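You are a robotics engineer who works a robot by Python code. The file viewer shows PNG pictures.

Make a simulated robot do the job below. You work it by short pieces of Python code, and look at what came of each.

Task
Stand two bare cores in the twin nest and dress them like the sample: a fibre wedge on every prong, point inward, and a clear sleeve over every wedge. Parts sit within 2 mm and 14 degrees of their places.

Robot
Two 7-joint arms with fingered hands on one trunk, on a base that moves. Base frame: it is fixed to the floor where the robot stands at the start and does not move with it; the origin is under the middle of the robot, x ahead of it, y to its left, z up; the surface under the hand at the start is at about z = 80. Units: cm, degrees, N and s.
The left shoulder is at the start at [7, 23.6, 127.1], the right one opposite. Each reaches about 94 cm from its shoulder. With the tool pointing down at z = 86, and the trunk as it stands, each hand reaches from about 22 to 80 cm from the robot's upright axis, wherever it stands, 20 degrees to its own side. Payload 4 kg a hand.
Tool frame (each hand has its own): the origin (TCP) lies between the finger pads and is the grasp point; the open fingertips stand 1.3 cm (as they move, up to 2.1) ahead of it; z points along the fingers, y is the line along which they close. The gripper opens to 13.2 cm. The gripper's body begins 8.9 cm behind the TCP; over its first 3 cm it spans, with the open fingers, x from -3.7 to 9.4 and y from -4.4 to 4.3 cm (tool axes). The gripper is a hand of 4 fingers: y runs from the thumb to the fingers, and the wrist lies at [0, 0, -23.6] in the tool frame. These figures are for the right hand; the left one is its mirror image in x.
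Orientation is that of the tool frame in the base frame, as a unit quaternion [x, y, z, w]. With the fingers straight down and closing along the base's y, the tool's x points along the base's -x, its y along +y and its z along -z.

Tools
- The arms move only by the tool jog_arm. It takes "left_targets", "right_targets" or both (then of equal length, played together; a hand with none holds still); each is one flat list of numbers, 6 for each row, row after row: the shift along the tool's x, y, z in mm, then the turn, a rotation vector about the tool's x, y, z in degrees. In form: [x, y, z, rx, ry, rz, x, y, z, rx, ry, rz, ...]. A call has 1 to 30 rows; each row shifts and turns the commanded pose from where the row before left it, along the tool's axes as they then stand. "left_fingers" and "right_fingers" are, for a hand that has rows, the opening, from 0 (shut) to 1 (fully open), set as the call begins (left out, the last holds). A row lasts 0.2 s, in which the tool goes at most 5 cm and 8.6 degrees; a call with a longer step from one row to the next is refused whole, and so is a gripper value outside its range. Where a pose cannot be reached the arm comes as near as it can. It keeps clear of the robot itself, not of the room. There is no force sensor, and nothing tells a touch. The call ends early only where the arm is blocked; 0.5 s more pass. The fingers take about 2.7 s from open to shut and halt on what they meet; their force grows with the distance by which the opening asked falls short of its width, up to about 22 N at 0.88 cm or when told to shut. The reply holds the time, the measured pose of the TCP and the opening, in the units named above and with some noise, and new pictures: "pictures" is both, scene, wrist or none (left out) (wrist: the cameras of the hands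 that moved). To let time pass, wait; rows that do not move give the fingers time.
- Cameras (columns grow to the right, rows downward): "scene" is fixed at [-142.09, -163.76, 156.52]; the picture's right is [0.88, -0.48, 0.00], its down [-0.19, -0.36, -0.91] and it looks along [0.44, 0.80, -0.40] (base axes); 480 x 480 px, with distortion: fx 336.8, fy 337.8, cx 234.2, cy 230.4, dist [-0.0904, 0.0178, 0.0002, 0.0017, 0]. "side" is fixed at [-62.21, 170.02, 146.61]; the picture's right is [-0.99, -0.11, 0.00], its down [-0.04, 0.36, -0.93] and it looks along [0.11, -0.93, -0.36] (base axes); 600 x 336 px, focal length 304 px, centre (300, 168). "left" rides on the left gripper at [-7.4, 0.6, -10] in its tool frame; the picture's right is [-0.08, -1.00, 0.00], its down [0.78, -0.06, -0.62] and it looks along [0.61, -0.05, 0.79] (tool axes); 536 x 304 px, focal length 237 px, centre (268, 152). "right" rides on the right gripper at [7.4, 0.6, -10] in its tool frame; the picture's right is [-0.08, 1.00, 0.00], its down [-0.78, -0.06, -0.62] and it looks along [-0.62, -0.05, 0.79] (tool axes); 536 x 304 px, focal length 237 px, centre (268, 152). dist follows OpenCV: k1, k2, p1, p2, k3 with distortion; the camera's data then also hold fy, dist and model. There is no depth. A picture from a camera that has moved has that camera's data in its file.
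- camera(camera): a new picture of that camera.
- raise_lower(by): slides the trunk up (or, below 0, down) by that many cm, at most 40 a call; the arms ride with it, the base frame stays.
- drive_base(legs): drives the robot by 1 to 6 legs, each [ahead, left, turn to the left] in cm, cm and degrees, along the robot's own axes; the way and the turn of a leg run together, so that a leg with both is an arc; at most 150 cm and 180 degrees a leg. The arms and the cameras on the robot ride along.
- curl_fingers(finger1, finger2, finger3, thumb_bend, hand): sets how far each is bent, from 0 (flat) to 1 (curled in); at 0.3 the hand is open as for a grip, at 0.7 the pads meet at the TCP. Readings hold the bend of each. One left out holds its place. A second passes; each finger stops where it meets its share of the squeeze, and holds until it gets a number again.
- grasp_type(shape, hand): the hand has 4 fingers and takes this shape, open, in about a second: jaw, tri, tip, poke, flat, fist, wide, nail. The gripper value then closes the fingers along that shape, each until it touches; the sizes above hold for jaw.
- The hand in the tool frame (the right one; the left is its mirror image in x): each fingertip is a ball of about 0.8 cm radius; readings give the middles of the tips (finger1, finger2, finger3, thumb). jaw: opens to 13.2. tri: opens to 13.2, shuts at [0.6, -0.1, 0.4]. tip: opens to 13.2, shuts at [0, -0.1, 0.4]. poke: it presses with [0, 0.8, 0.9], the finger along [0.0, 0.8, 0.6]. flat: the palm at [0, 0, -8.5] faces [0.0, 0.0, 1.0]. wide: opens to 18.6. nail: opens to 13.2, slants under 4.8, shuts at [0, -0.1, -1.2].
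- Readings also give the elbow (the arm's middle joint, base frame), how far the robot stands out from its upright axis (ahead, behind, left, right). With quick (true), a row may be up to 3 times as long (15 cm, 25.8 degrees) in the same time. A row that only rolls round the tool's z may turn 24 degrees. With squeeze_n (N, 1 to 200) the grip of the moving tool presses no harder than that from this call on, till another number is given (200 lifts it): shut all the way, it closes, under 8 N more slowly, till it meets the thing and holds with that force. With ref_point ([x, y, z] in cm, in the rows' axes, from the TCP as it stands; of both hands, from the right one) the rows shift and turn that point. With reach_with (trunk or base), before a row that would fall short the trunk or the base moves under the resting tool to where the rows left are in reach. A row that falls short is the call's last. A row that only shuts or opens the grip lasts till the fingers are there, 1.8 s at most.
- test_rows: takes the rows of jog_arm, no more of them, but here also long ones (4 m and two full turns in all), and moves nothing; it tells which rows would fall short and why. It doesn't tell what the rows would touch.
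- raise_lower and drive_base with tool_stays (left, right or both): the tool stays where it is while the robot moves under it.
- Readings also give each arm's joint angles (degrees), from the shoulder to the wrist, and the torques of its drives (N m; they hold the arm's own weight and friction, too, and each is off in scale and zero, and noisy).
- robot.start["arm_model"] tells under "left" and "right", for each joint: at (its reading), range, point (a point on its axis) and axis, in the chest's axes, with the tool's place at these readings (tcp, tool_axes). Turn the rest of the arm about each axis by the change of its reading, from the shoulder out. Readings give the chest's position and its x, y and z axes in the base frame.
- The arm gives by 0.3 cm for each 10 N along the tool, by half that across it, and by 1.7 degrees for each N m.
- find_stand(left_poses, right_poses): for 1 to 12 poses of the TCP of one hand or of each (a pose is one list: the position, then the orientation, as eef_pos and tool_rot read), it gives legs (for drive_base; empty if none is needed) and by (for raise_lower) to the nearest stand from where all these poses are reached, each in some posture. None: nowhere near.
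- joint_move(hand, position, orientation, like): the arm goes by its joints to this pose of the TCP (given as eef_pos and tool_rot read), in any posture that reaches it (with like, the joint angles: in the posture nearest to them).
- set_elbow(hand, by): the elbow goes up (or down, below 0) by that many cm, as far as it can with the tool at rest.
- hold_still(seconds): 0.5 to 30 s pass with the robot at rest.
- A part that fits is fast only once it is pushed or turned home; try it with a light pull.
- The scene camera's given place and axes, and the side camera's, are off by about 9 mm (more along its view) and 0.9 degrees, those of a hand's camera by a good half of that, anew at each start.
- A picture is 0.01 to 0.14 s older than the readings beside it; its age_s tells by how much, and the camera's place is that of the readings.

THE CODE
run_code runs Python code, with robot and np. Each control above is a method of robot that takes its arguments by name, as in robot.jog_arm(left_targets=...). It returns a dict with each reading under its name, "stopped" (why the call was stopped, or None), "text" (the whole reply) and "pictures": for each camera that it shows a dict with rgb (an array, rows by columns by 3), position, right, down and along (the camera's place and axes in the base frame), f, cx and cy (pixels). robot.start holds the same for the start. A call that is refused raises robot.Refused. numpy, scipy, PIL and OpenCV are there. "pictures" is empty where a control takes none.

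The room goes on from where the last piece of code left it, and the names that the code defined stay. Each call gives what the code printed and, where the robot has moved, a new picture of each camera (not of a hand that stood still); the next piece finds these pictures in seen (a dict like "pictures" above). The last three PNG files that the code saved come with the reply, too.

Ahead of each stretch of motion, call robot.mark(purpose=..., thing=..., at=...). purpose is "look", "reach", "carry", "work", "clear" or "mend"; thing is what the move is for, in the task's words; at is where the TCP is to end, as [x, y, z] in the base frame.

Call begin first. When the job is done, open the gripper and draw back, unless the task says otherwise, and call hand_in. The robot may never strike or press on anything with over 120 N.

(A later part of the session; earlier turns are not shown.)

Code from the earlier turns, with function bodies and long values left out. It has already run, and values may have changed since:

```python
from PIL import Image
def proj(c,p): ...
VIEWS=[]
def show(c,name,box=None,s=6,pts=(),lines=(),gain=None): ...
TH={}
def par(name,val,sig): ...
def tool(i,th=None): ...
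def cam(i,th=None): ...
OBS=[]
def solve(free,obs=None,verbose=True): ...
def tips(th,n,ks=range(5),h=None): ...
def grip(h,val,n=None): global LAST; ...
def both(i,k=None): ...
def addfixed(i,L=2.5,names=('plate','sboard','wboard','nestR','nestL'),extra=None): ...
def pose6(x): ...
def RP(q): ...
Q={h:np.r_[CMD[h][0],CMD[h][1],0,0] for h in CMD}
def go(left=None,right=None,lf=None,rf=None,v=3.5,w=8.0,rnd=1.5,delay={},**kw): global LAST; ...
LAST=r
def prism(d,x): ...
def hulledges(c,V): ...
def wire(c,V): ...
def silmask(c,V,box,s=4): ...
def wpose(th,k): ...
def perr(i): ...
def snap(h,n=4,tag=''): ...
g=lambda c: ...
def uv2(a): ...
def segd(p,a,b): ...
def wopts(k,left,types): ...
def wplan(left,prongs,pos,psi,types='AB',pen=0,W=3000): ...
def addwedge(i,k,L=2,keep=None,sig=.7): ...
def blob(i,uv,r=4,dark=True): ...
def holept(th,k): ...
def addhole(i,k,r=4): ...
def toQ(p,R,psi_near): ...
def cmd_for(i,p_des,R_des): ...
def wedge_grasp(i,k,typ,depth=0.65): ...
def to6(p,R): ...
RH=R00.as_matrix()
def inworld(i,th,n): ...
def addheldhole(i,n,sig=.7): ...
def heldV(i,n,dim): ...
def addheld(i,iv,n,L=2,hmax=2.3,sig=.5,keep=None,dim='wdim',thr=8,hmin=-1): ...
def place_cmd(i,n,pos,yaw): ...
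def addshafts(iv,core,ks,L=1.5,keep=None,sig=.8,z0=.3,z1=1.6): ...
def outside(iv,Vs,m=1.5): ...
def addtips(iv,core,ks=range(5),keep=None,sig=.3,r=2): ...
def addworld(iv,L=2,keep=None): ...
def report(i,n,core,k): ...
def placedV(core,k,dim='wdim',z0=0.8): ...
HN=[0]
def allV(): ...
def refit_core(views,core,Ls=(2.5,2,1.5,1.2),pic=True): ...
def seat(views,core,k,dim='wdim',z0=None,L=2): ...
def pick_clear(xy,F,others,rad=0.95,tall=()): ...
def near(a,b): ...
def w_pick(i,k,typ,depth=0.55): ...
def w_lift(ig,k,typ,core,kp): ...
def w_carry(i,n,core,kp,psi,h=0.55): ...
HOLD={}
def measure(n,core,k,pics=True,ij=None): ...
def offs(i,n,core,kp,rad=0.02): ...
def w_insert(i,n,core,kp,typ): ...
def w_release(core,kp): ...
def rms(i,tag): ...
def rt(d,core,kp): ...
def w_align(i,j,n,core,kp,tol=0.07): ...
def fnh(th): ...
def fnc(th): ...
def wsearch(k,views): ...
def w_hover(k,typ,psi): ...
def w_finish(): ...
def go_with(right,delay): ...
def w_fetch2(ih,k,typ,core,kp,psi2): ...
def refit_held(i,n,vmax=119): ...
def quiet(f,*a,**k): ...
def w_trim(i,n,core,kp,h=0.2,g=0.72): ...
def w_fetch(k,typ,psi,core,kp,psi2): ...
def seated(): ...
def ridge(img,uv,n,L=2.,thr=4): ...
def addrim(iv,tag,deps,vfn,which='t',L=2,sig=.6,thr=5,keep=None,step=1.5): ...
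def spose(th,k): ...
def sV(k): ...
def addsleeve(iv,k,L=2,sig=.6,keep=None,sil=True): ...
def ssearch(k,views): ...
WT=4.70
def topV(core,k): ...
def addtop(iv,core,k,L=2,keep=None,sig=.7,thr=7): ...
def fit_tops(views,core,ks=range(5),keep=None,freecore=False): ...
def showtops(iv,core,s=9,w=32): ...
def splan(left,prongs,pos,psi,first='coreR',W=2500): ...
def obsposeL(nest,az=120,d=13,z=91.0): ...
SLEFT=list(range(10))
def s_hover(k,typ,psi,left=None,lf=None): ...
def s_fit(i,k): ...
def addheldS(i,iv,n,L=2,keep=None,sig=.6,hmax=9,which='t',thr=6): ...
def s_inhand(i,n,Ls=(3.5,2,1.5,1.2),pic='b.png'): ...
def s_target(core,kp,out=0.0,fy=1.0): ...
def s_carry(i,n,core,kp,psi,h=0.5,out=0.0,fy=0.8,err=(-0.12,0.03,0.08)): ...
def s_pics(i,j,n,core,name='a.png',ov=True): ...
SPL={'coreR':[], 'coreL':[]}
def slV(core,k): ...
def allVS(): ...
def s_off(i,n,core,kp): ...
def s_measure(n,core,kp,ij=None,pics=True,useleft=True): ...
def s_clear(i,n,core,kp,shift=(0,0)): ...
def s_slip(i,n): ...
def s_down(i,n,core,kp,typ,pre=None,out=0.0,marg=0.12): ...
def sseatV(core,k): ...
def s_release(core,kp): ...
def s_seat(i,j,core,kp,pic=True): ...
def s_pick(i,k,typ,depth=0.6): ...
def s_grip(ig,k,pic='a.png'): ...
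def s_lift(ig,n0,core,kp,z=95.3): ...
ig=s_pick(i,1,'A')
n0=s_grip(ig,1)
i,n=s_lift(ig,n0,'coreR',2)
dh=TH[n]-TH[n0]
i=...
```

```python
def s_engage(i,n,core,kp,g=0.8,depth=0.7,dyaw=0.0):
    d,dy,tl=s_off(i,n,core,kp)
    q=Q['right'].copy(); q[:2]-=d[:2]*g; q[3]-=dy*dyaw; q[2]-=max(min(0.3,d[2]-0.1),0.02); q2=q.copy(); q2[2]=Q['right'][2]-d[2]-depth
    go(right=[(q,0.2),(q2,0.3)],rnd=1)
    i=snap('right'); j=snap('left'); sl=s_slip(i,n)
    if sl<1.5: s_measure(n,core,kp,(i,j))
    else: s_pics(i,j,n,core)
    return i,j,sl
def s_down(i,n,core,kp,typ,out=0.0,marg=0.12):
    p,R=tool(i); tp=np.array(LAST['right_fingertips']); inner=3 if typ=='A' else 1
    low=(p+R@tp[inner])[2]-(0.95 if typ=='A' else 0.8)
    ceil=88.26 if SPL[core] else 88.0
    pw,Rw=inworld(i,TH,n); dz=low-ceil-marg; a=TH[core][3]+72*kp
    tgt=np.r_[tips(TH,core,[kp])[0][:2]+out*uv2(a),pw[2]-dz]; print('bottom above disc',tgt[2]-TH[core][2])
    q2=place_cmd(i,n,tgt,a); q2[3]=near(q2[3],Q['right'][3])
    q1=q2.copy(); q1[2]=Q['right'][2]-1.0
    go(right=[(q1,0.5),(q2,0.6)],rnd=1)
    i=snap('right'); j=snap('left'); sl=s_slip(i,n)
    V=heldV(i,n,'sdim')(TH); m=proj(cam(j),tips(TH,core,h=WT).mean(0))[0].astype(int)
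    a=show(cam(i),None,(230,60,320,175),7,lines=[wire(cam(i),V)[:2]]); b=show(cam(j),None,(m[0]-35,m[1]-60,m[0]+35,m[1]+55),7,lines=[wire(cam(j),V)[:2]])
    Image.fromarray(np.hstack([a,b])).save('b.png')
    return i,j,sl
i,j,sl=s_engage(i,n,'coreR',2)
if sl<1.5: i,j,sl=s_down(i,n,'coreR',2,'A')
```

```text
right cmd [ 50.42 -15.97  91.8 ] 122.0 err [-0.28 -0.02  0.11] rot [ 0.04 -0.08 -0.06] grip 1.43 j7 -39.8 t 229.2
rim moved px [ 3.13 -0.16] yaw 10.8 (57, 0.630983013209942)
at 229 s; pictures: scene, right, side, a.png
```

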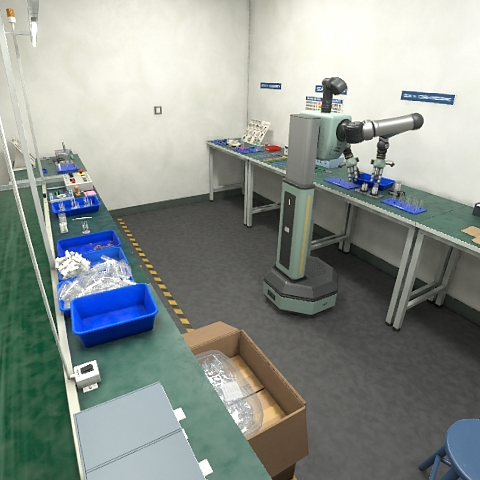

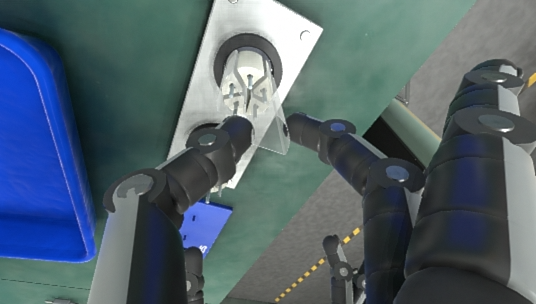

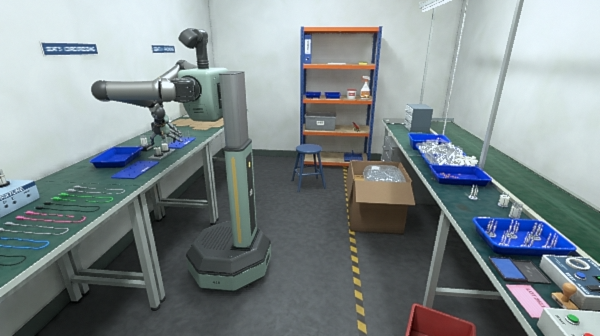

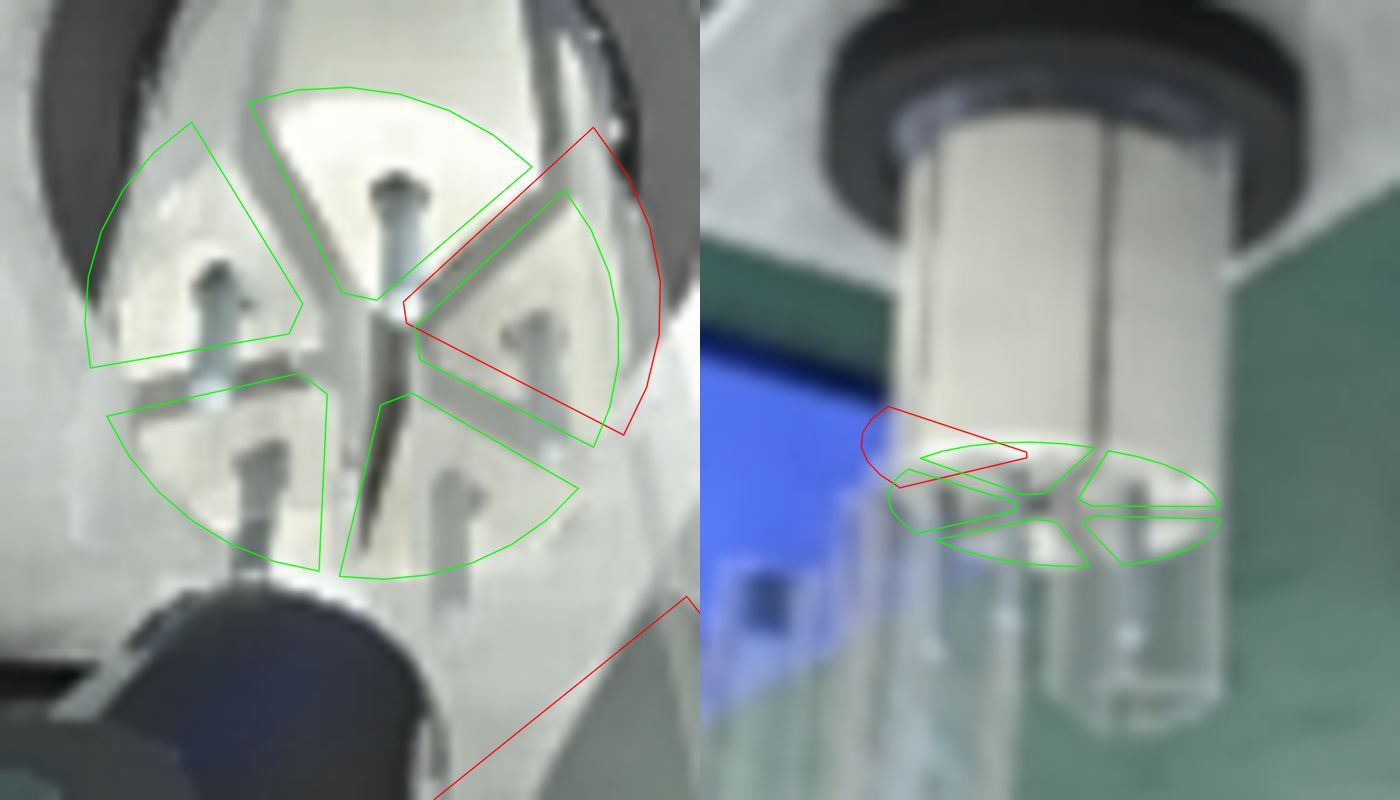

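```python
Image.fromarray(np.hstack([show(cam(v),None,(225,50,305,165),8,lines=[wire(cam(v),heldV(v,n,'sdim')(TH))[1:2]]) for v in (174,i)])).save('c.png')
Image.fromarray(np.hstack([show(cam(v),None,(225,50,305,165),8) for v in (174,i)])).save('a.png')
m=proj(cam(j),tips(TH,'coreR',h=WT).mean(0))[0].astype(int)
Image.fromarray(np.hstack([show(cam(v),None,(m[0]-35,m[1]-55,m[0]+28,m[1]+80),7) for v in (175,j)])).save('b.png')
print(LAST['right_fingertips'], VIEWS[174]['read']['right_fingertips'])
```

```text
[[2.29, 9.3, -0.4], [-0.01, 1.55, 0.53], [-2.35, 9.42, -0.46], [-0.02, -1.76, 0.44]] [[2.29, 9.3, -0.4], [-0.01, 1.55, 0.53], [-2.35, 9.42, -0.46], [-0.02, -1.76, 0.44]]
at 229 s; pictures: c.png, a.png, b.png
```

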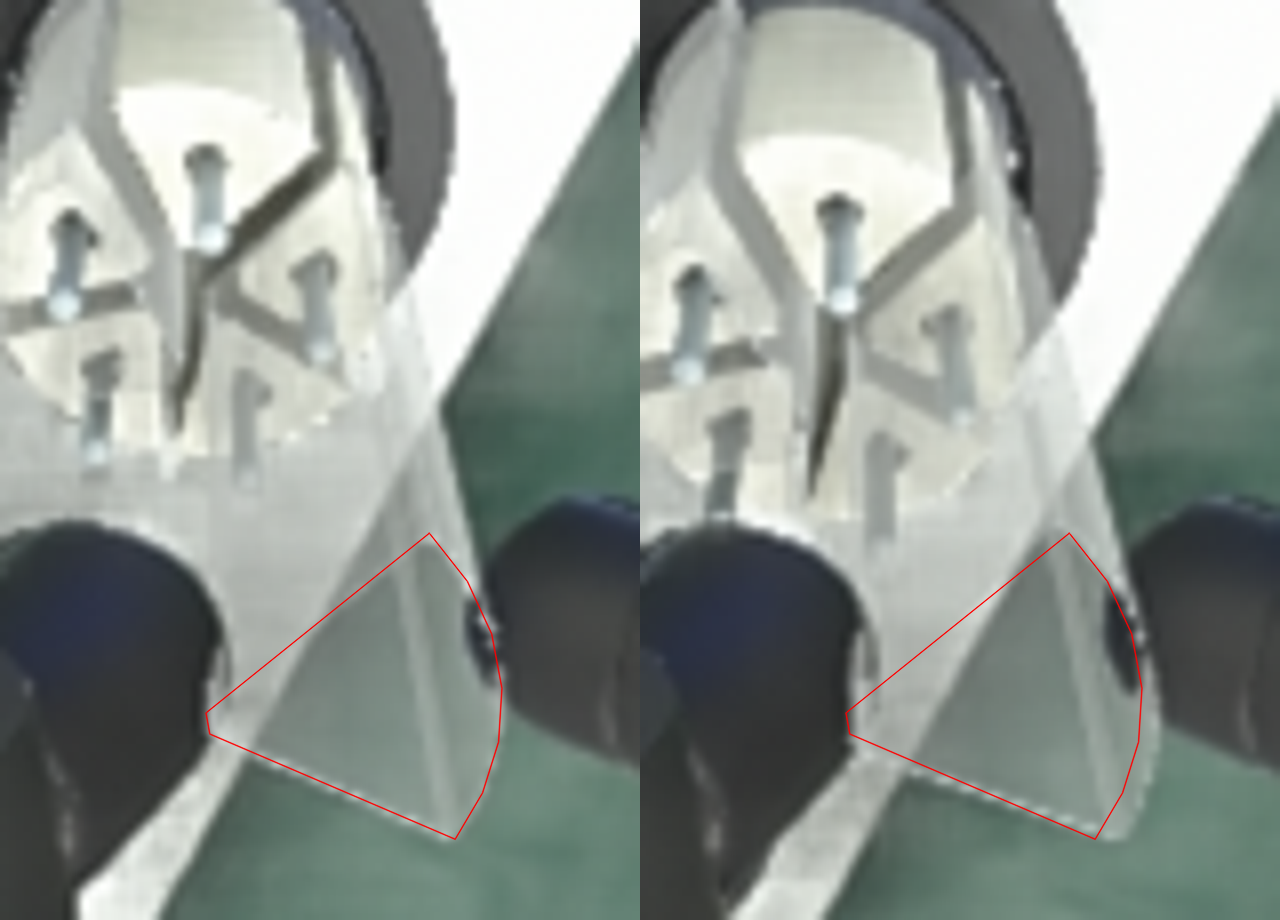

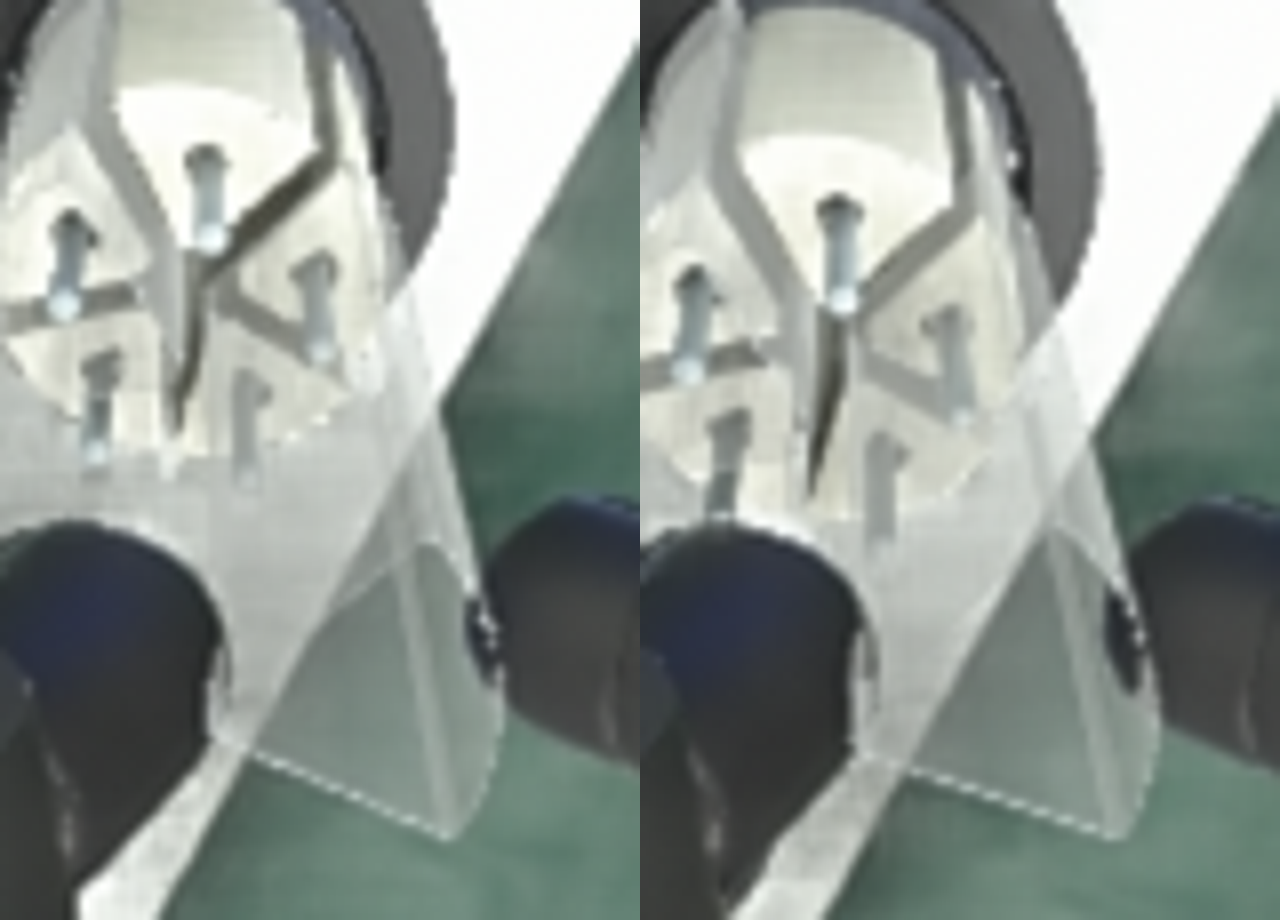

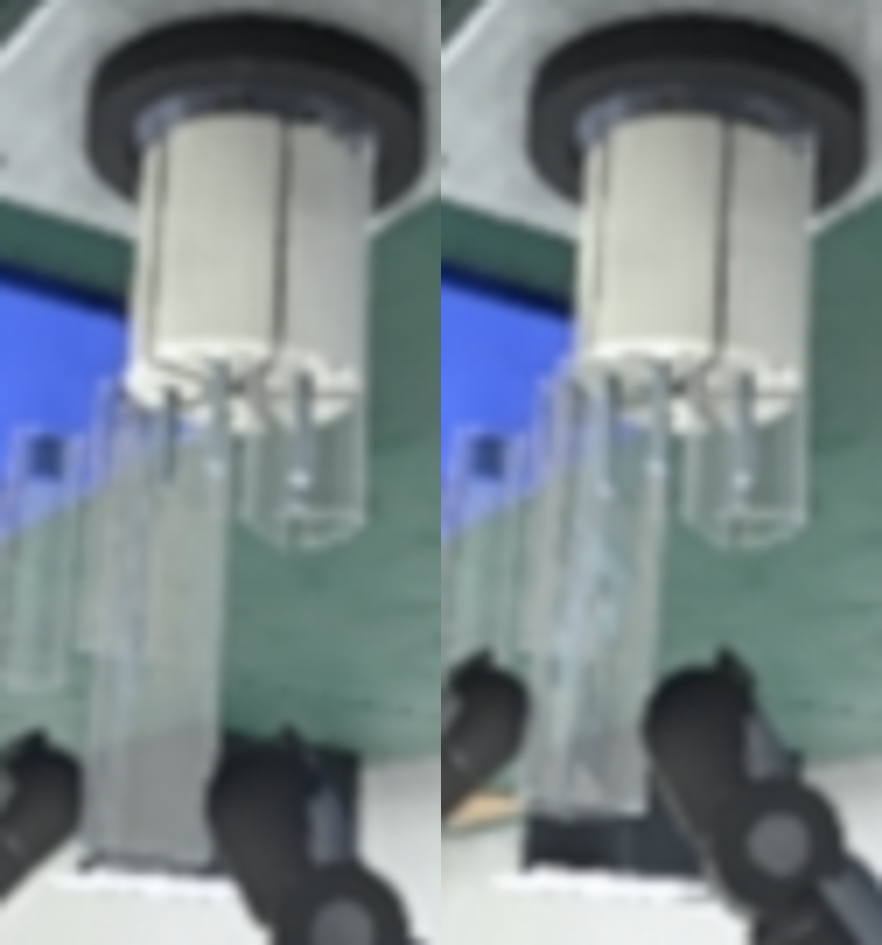

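```python
def s_refit(i,j,n,core,kp,x0=None):
    HN[0]+=1; n2='h%d_'%HN[0]; par(n2,TH[n] if x0 is None else x0,np.array([.3,.3,.4,8,3,3]))
    for rep in range(3):
        L=[3.5,2,1.5][rep]; Vs=[heldV(i,n2,'sdim')(TH)]+allVS()
        addworld(i,L,outside(i,Vs)); addworld(j,L,outside(j,Vs))
        solve(['v%d'%i,'v%d'%j],obs=[o for o in OBS if o['view'] in (i,j)],verbose=False)
    def kp_(uv,P):
        p,R=inworld(i,TH,n2); h=(P-p)@R[:,2]; return ((h<4.7)|(h>6.5))&outside(i,allV(),0.5)(uv,P)
    for L in (3,2,1.5,1.2):
        addheldS(i,i,n2,L,keep=kp_,thr=5)
        addheldS(i,j,n2,min(L,2),keep=both(j,outside(j,allV(),1.0)),hmax=7,which='',sig=1.0,thr=4)
        s=solve([n2],obs=[o for o in OBS if o['tag'].startswith(n2)],verbose=False)
    print(n2,np.round(TH[n2],2),'was',np.round(TH[n],2),'+-',s[n2],[(o['view'],o['tag'],rms(o['view'],o['tag'])) for o in OBS if o['tag'].startswith(n2)])
    print(s_off(i,n2,core,kp))
    V=heldV(i,n2,'sdim')(TH); m=proj(cam(j),tips(TH,core,h=WT).mean(0))[0].astype(int)
    P=lambda iv:[o['e'] for o in OBS if o['view']==iv and o['tag'].startswith(n2)]
    Image.fromarray(np.hstack([show(cam(i),None,(225,50,305,165),8,lines=[wire(cam(i),V)[:2]],pts=P(i)),show(cam(j),None,(m[0]-40,m[1]-30,m[0]+30,m[1]+85),8,lines=[wire(cam(j),V)[:2]],pts=P(j))])).save('a.png')
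    return n2
n2=s_refit(i,j,n,'coreR',2,TH[n]+[0,0,0,6,0,0])
```

```text
h18_ [-0.18 -0.29 -5.79 96.24 -4.11 -1.67] was [ 0.01 -0.26 -6.3  91.08 -3.35 -0.33] +- [0.05 0.01 0.03 0.45 0.15 0.5 ] [(176, 'h18_r', (57, 0.37872327430726666)), (176, 'h18_e', (83, 0.23936299621762797)), (177, 'h18_e', (82, 0.5119430492980884))]
(array([ 0.1 , -0.19, -0.16]), np.float64(4.750083332834038), array([ 1.88, -0.08]))
at 229 s; pictures: a.png
```

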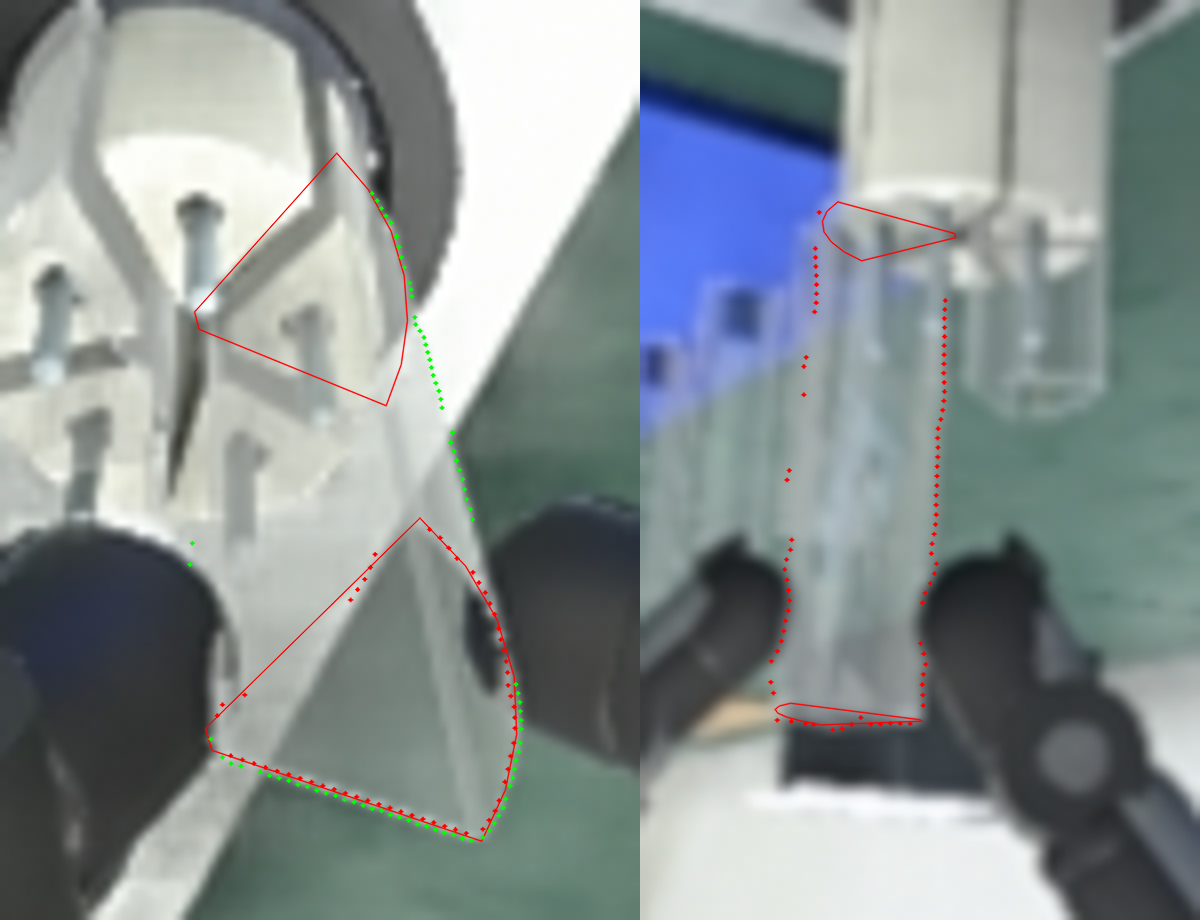

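```python
perr(174); perr(176); print(tool(176)[0]-tool(174)[0])
old={k:TH[k].copy() for k in ['coreR']+['tcoreR%d'%k for k in range(5)]}
i,j=s_measure(n2,'coreR',2,(i,j))
for k in old: print(k,old[k],TH[k])
print('as before in hand', s_off(i,n,'coreR',2))
m2=proj(cam(i),tips(TH,'coreR',h=WT).mean(0))[0].astype(int)
m3=proj(cam(174),tips(TH,'coreR',h=WT).mean(0))[0].astype(int)
Image.fromarray(np.hstack([show(cam(174),None,(m3[0]-10,m3[1]-32,m3[0]+36,m3[1]+30),15,gain=(110,255)),show(cam(i),None,(m2[0]-10,m2[1]-32,m2[0]+36,m2[1]+30),15,gain=(110,255))])).save('b.png')
```

```text
174 right cmd [-0.04  0.1   0.08] read [ 0.19  0.08 -0.05] campl [ 0.02 -0.02 -0.07] rot [ 0.14 -0.1  -0.14]
176 right cmd [-0.08  0.05  0.12] read [0.2  0.07 0.01] campl [ 0.11 -0.05 -0.18] rot [ 0.07 -0.09 -0.11]
[-0.04 -0.05 -1.17]
off [0.033, -0.153, -0.253] rt [0.056, 0.147] yaw 4.5 tilt [1.7, -0.3] | hand [-0.12, -0.28, -5.9, 95.87, -4.15, -1.39] core [51.256, -15.25, 81.585, 68.951] top [0.02, 0.05, 0.27]
{(176, 'h18_e'): (83, 0.28), (177, 'tipscoreR'): (5, 0.15), (177, 'shcoreR'): (15, 0.5), (176, 'tcoreR0'): (21, 0.35), (176, 'tcoreR1'): (29, 0.35), (176, 'tcoreR2'): (35, 0.38), (176, 'tcoreR3'): (49, 0.2), (176, 'tcoreR4'): (31, 0.55), (176, 'h18_r'): (57, 0.44), (177, 'h18_e'): (47, 0.47)}
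coreR [ 51.26 -15.26  81.58  68.65] [ 51.26 -15.25  81.58  68.95]
tcoreR0 [-0.01  0.03  6.33] [-0.01  0.04  6.21]
tcoreR1 [ 0.03  0.05 -2.91] [ 0.04  0.05 -2.59]
tcoreR2 [0.04 0.04 0.7 ] [0.02 0.05 0.27]
tcoreR3 [ 0.03  0.04 -1.59] [ 0.04  0.04 -0.52]
tcoreR4 [0.1  0.02 3.3 ] [0.07 0.03 2.8 ]
as before in hand (array([-0.07, -0.07, -0.65]), np.float64(-0.24810902176295713), array([ 0.36, -0.16]))
at 229 s; pictures: a.png, b.png
```

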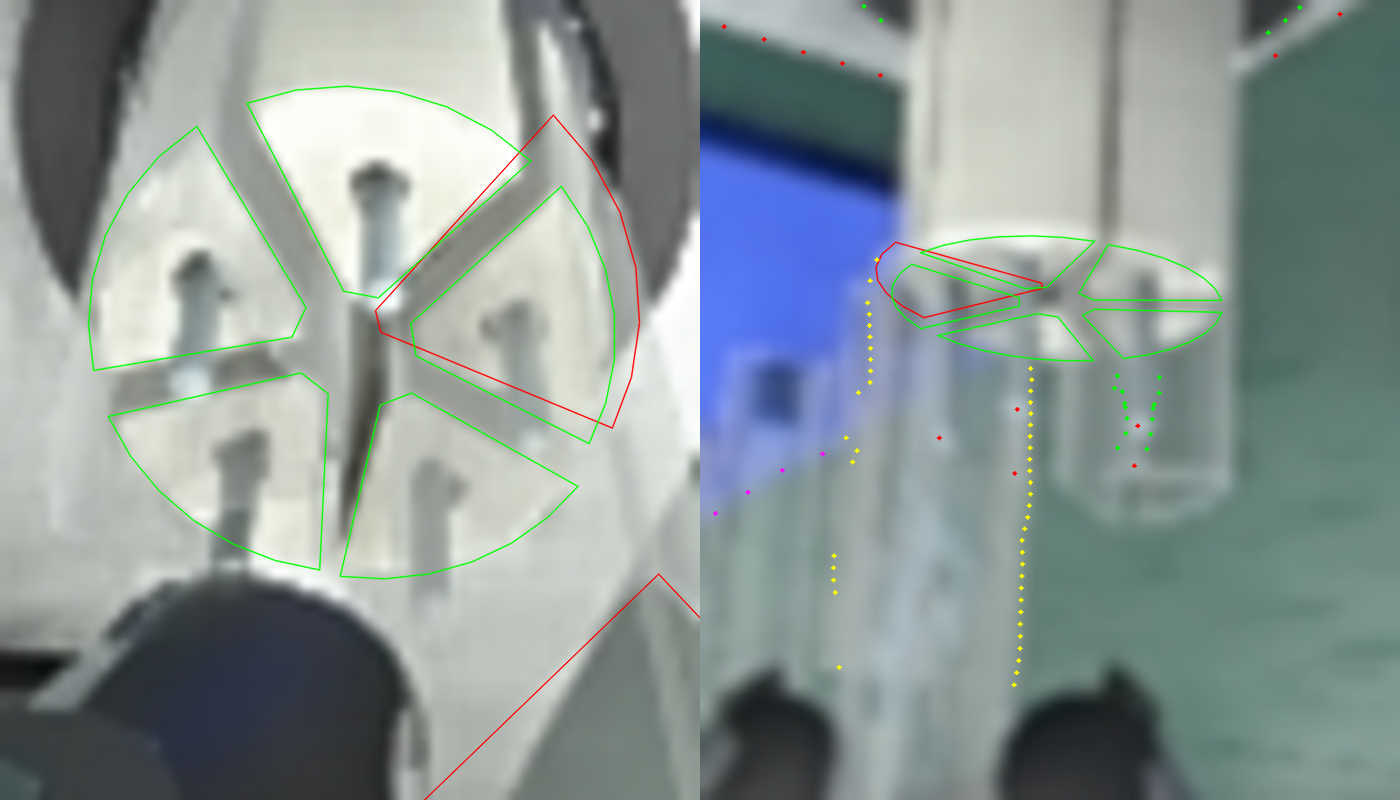

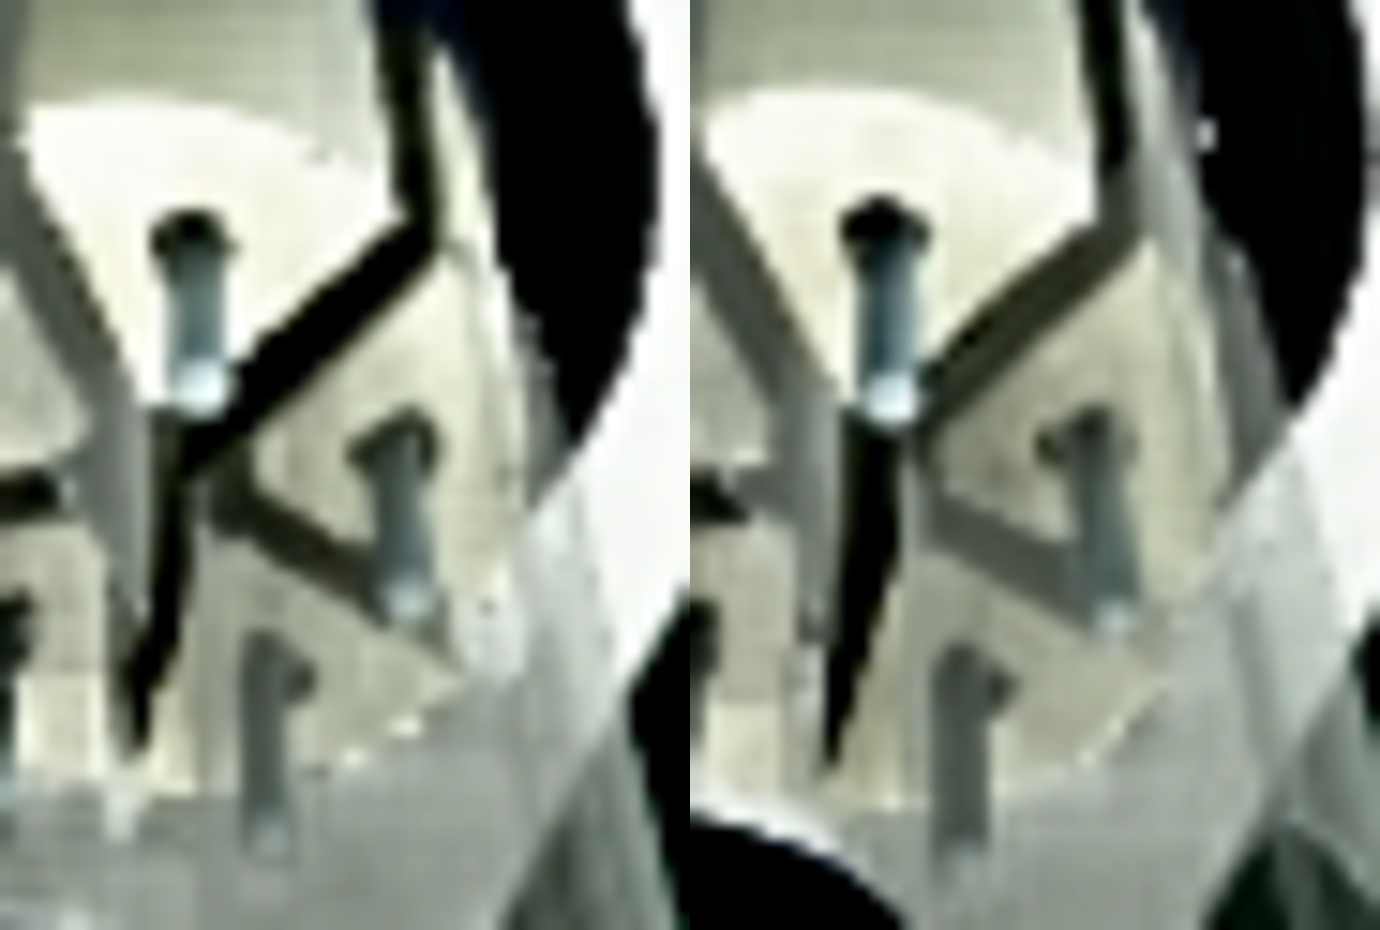

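```python
robot.mark(purpose='mend',thing='clear sleeve',at=[float(x) for x in Q['right'][:3]+[0,0,1.2]])
q=Q['right'].copy(); q[2]+=1.2
go(right=[(q,0.5)],rnd=1)
i=snap('right',8); j=snap('left',8)
n3=s_refit(i,j,n2,'coreR',2)
m2=proj(cam(i),tips(TH,'coreR',h=WT).mean(0))[0].astype(int); V=heldV(i,n3,'sdim')(TH)
Image.fromarray(np.hstack([show(cam(i),None,(m2[0]-10,m2[1]-25,m2[0]+36,m2[1]+37),15,gain=(110,255),lines=L) for L in ([],[wire(cam(i),V)[:2]])])).save('b.png')
```

```text
right cmd [ 50.42 -15.97  93.  ] 122.0 err [-0.16  0.02  0.1 ] rot [ 0.14 -0.14 -0.07] grip 1.43 j7 -39.6 t 230.6
h19_ [-0.03 -0.12 -5.95 96.66 -2.39 -2.3 ] was [-0.12 -0.28 -5.9  95.87 -4.15 -1.39] +- [0.03 0.01 0.02 0.41 0.11 0.3 ] [(178, 'h19_r', (65, 0.3335278472480158)), (178, 'h19_e', (88, 0.3844391161075794)), (179, 'h19_e', (114, 0.4921389146057641))]
(array([-0.19, -0.22,  0.82]), np.float64(5.289506317583573), array([1.51, 1.71]))
at 231 s; pictures: scene, right, side, a.png, b.png
```

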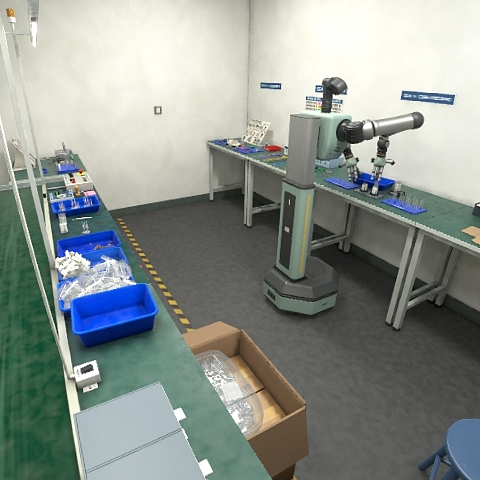

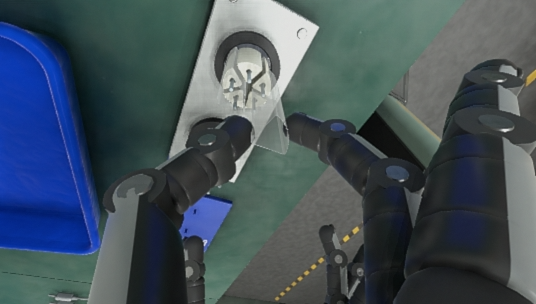

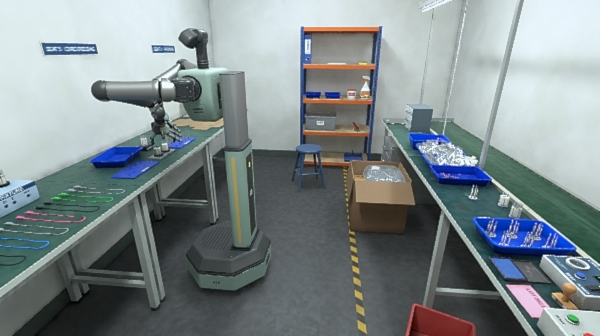

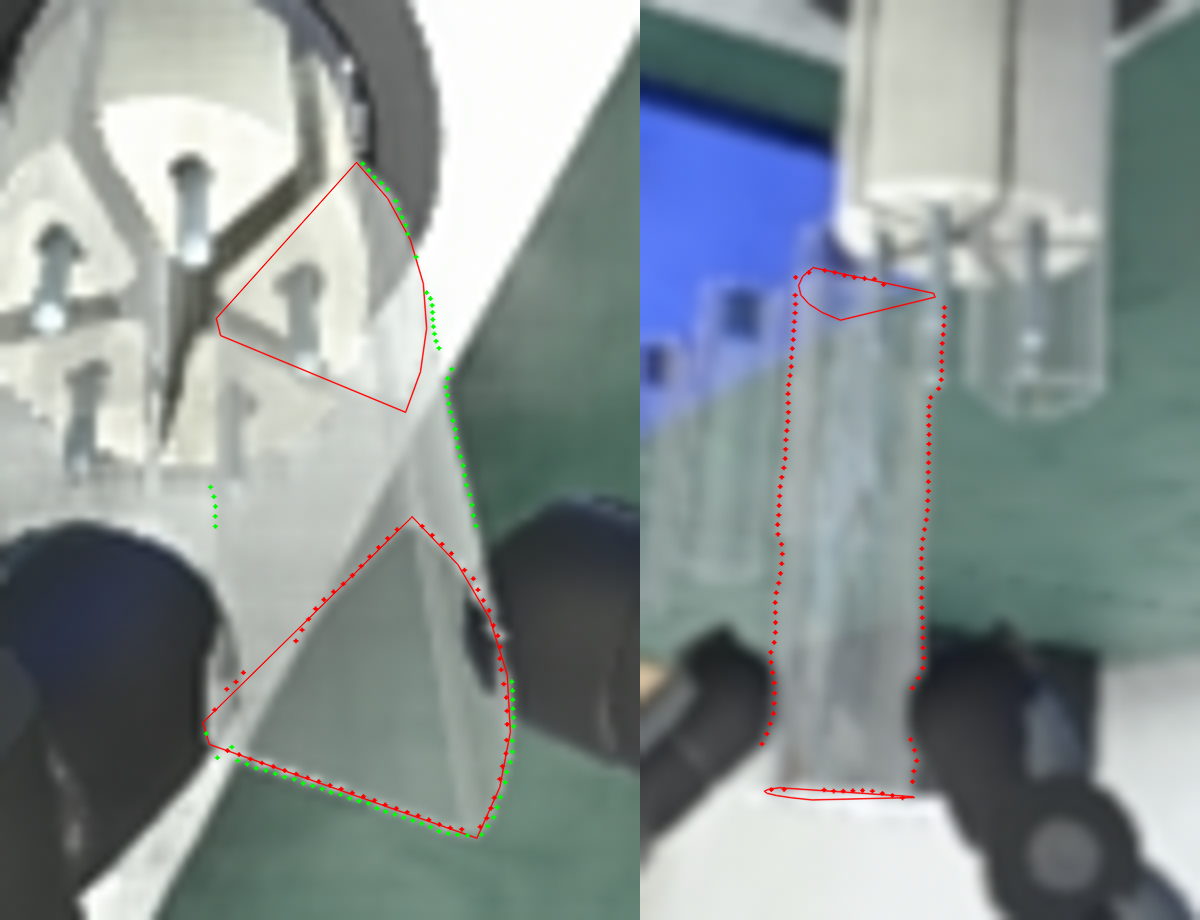

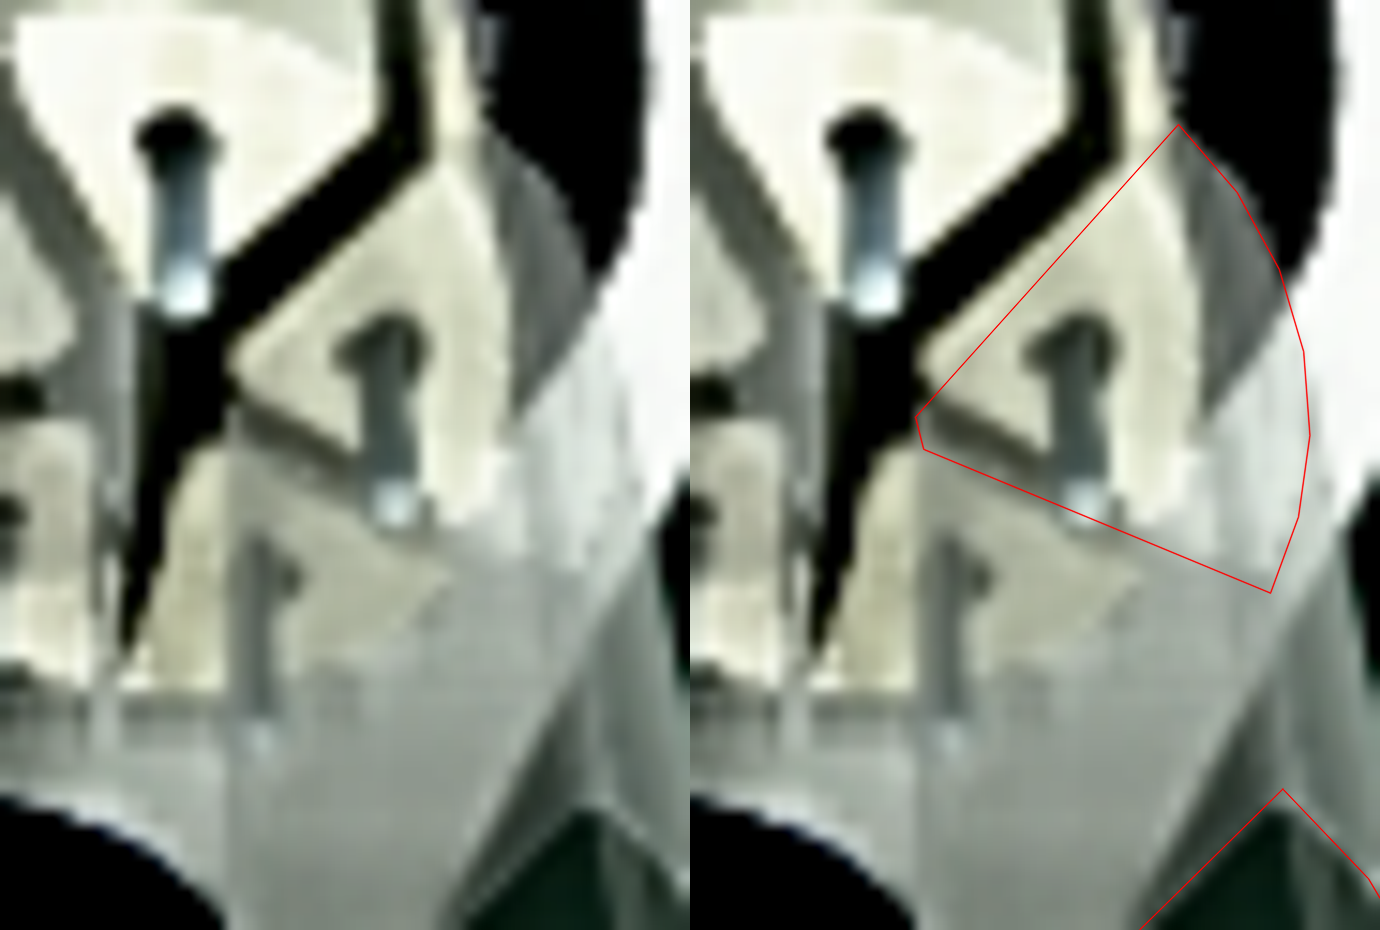

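```python
i2=snap('right',24)
c=cam(i); c['rgb']=VIEWS[i2]['rgb']; VIEWS[i]['rgb']=VIEWS[i2]['rgb']
box=(m2[0]-8,m2[1]-20,m2[0]+32,m2[1]+24)
a=show(c,None,box,16,gain=(190,255)); b=show(c,None,box,16,gain=(190,255),lines=[wire(cam(i),V)[:1]])
Image.fromarray(np.hstack([a,b])).save('b.png')
print(np.round(c['rgb'][m2[1]-12:m2[1]+12:2,m2[0]+12].astype(int)).tolist())
```

```text
[[77, 78, 67], [83, 84, 72], [216, 218, 203], [217, 220, 206], [221, 224, 211], [168, 171, 160], [219, 222, 210], [224, 227, 215], [174, 177, 167], [150, 153, 145], [184, 187, 178], [209, 213, 201]]
at 231 s; pictures: b.png
```

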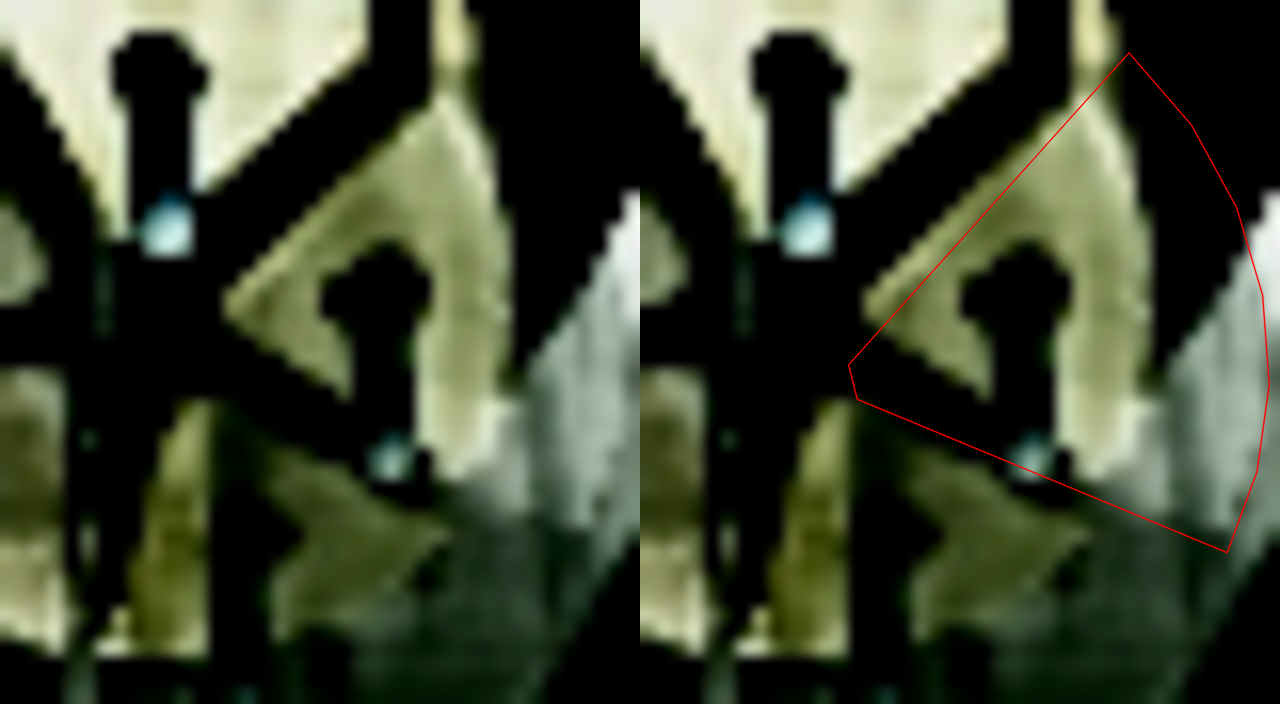

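```python
n=n3; i,j=s_measure(n,'coreR',2,(i,j),pics=False)
def s_trim(i,n,core,kp,h=0.2,g=0.85,fy=1.0,v=0.25):
    d,dy,tl=s_off(i,n,core,kp); tgt,yaw=s_target(core,kp,0,fy)
    q=place_cmd(i,n,tgt+np.r_[(1-g)*d[:2],h],yaw); q[3]=near(q[3],Q['right'][3])
    dq=q-Q['right']; print('trim',np.round(dq,2))
    go(right=[(q,v)],w=2.5,rnd=1)
    return s_measure(n,core,kp)
robot.mark(purpose='carry',thing='clear sleeve',at=[float(x) for x in Q['right'][:3]-[0,0,3.5]])
i,j=s_trim(i,n,'coreR',2,0.25); perr(i); print(s_clear(i,n,'coreR',2))
```

```text
off [-0.154, -0.259, 0.843] rt [0.27, 0.134] yaw 6.6 tilt [1.5, 1.6] | hand [-0.05, -0.13, -5.93, 96.61, -2.44, -2.24] core [51.248, -15.247, 81.585, 68.743] top [0.02, 0.04, -0.89]
{(178, 'h19_e'): (88, 0.4), (179, 'tipscoreR'): (5, 0.16), (179, 'shcoreR'): (21, 0.52), (178, 'tcoreR0'): (29, 0.49), (178, 'tcoreR1'): (31, 0.43), (178, 'tcoreR2'): (37, 0.39), (178, 'tcoreR3'): (44, 0.26), (178, 'tcoreR4'): (34, 0.46), (178, 'h19_r'): (69, 0.41), (179, 'h19_e'): (79, 0.42)}
trim [-0.    0.38 -0.6  -6.65  0.58  2.15]
right cmd [ 50.42 -15.59  92.41] 115.4 err [-0.13  0.18  0.17] rot [-0.09  0.15  0.05] grip 1.43 j7 -31.4 t 231.6
off [-0.019, -0.016, 0.335] rt [0.024, 0.003] yaw -0.4 tilt [-0.1, 0.3] | hand [-0.05, -0.13, -5.93, 96.35, -2.43, -2.3] core [51.245, -15.24, 81.586, 68.615] top [0.02, 0.03, -0.46]
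{(178, 'h19_e'): (88, 0.41), (178, 'h19_r'): (69, 0.39), (179, 'h19_e'): (79, 0.42), (182, 'tipscoreR'): (4, 0.38), (182, 'shcoreR'): (19, 0.38), (181, 'tcoreR0'): (34, 0.42), (181, 'tcoreR1'): (32, 0.44), (181, 'tcoreR2'): (32, 0.3), (181, 'tcoreR3'): (49, 0.16), (181, 'tcoreR4'): (35, 0.32), (181, 'h19_r'): (59, 0.46), (182, 'h19_e'): (63, 0.31)}
181 right cmd [-0.1   0.03  0.14] read [ 0.03 -0.15 -0.04] campl [ 0.15  0.   -0.05] rot [-0.07  0.17  0.05]
0.10174110851621244
at 232 s; pictures: scene, right, side, a.png
```

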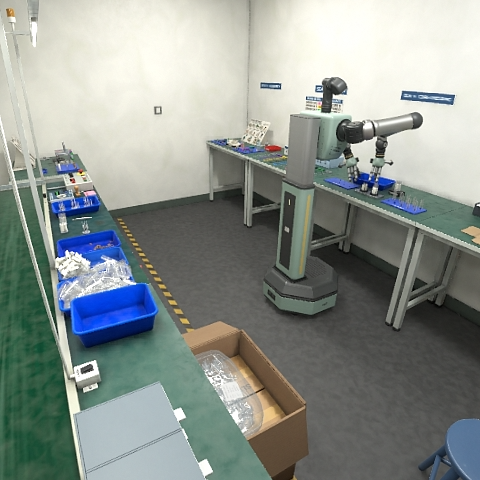

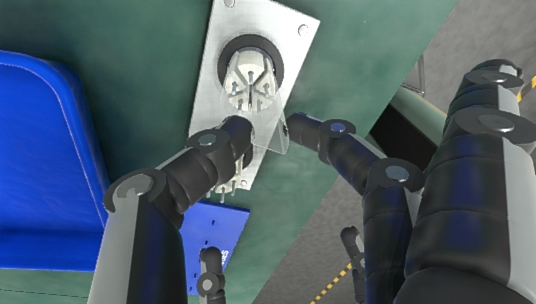

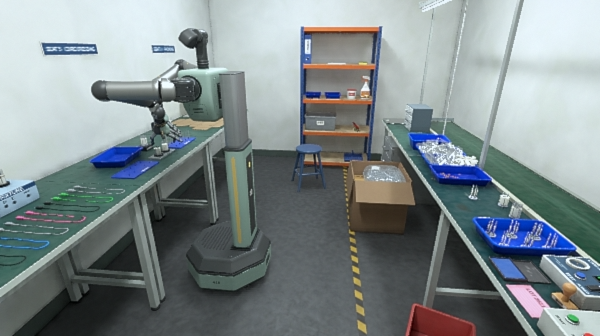

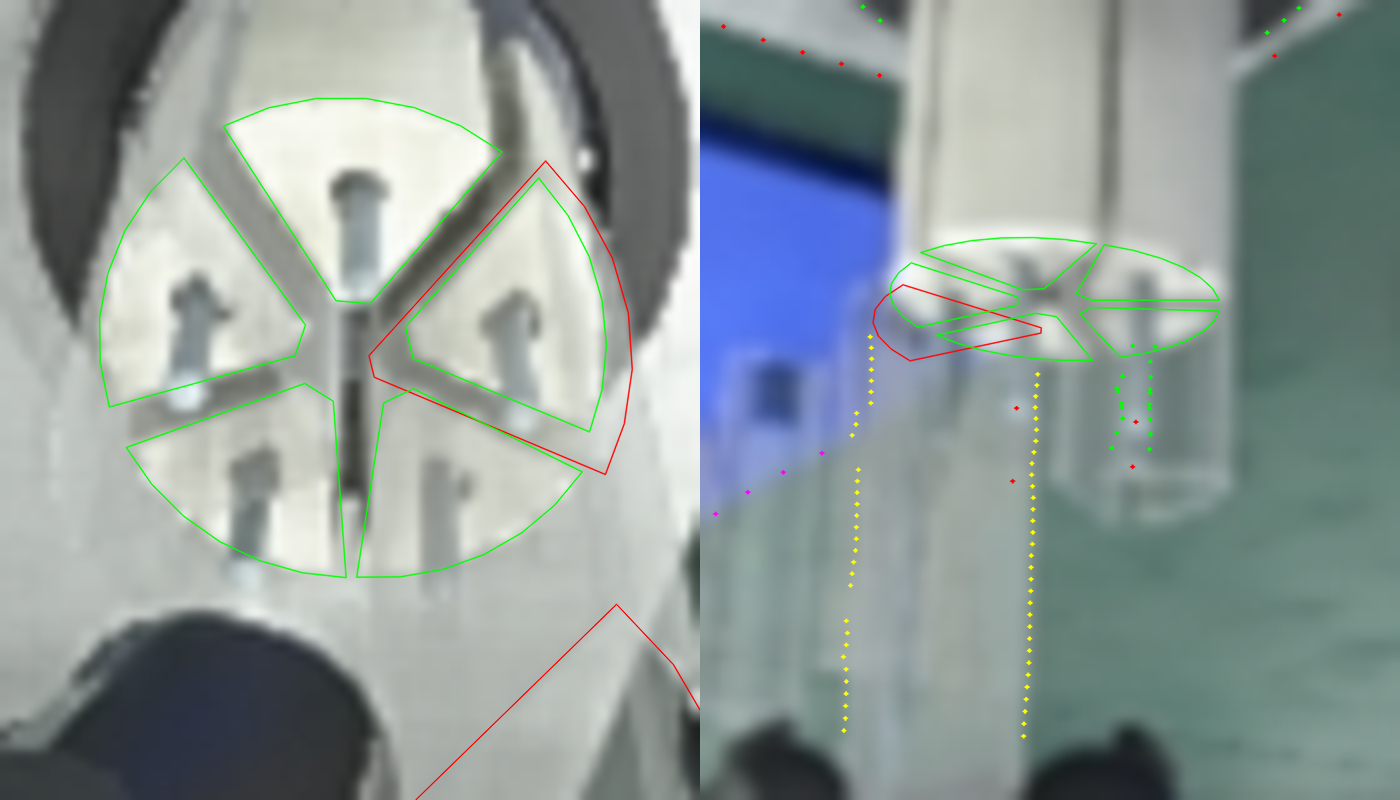

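```python
def s_step(i,n,core,kp,h,g=0.8,v=0.15,meas=True):
    d,dy,tl=s_off(i,n,core,kp); q=Q['right'].copy(); q[:2]-=d[:2]*g; q[2]+=h-d[2]
    go(right=[(q,v)],rnd=1)
    i,j=snap('right'),snap('left')
    if meas: s_measure(n,core,kp,(i,j)); perr(i)
    return i,j
i,j=s_step(i,n,'coreR',2,0.08)
d,dy,tl=s_off(i,n,'coreR',2); print(s_clear(i,n,'coreR',2))
if s_clear(i,n,'coreR',2)>0.08:
    i0=i; i,j=s_step(i,n,'coreR',2,-0.45,g=0.5,meas=False); sl=s_slip(i,n)
    Image.fromarray(np.hstack([show(cam(v),None,(225,50,305,165),8,lines=[wire(cam(v),heldV(v,n,'sdim')(TH))[1:2]]) for v in (i0,i)])).save('c.png')
```

```text
right cmd [ 50.43 -15.57  92.15] 115.4 err [-0.04 -0.13  0.1 ] rot [-0.18  0.22  0.21] grip 1.43 j7 -31.5 t 232.3
off [0.041, 0.007, 0.101] rt [-0.038, 0.016] yaw -0.7 tilt [-0.2, 0.3] | hand [-0.05, -0.13, -5.93, 96.26, -2.43, -2.28] core [51.25, -15.248, 81.588, 68.734] top [0.03, 0.03, -0.22]
{(178, 'h19_e'): (88, 0.42), (178, 'h19_r'): (69, 0.39), (179, 'h19_e'): (79, 0.42), (181, 'h19_r'): (59, 0.45), (182, 'h19_e'): (63, 0.3), (184, 'tipscoreR'): (5, 0.27), (184, 'shcoreR'): (15, 0.48), (183, 'tcoreR0'): (37, 0.43), (183, 'tcoreR1'): (28, 0.4), (183, 'tcoreR2'): (34, 0.46), (183, 'tcoreR3'): (49, 0.16), (183, 'tcoreR4'): (38, 0.46), (183, 'h19_r'): (60, 0.48), (184, 'h19_e'): (58, 0.34)}
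183 right cmd [-0.06  0.02  0.16] read [-0.01  0.15  0.06] campl [ 0.01  0.05 -0.06] rot [-0.1   0.18  0.14]
0.06492796521888103
at 232 s; pictures: scene, side, a.png
```

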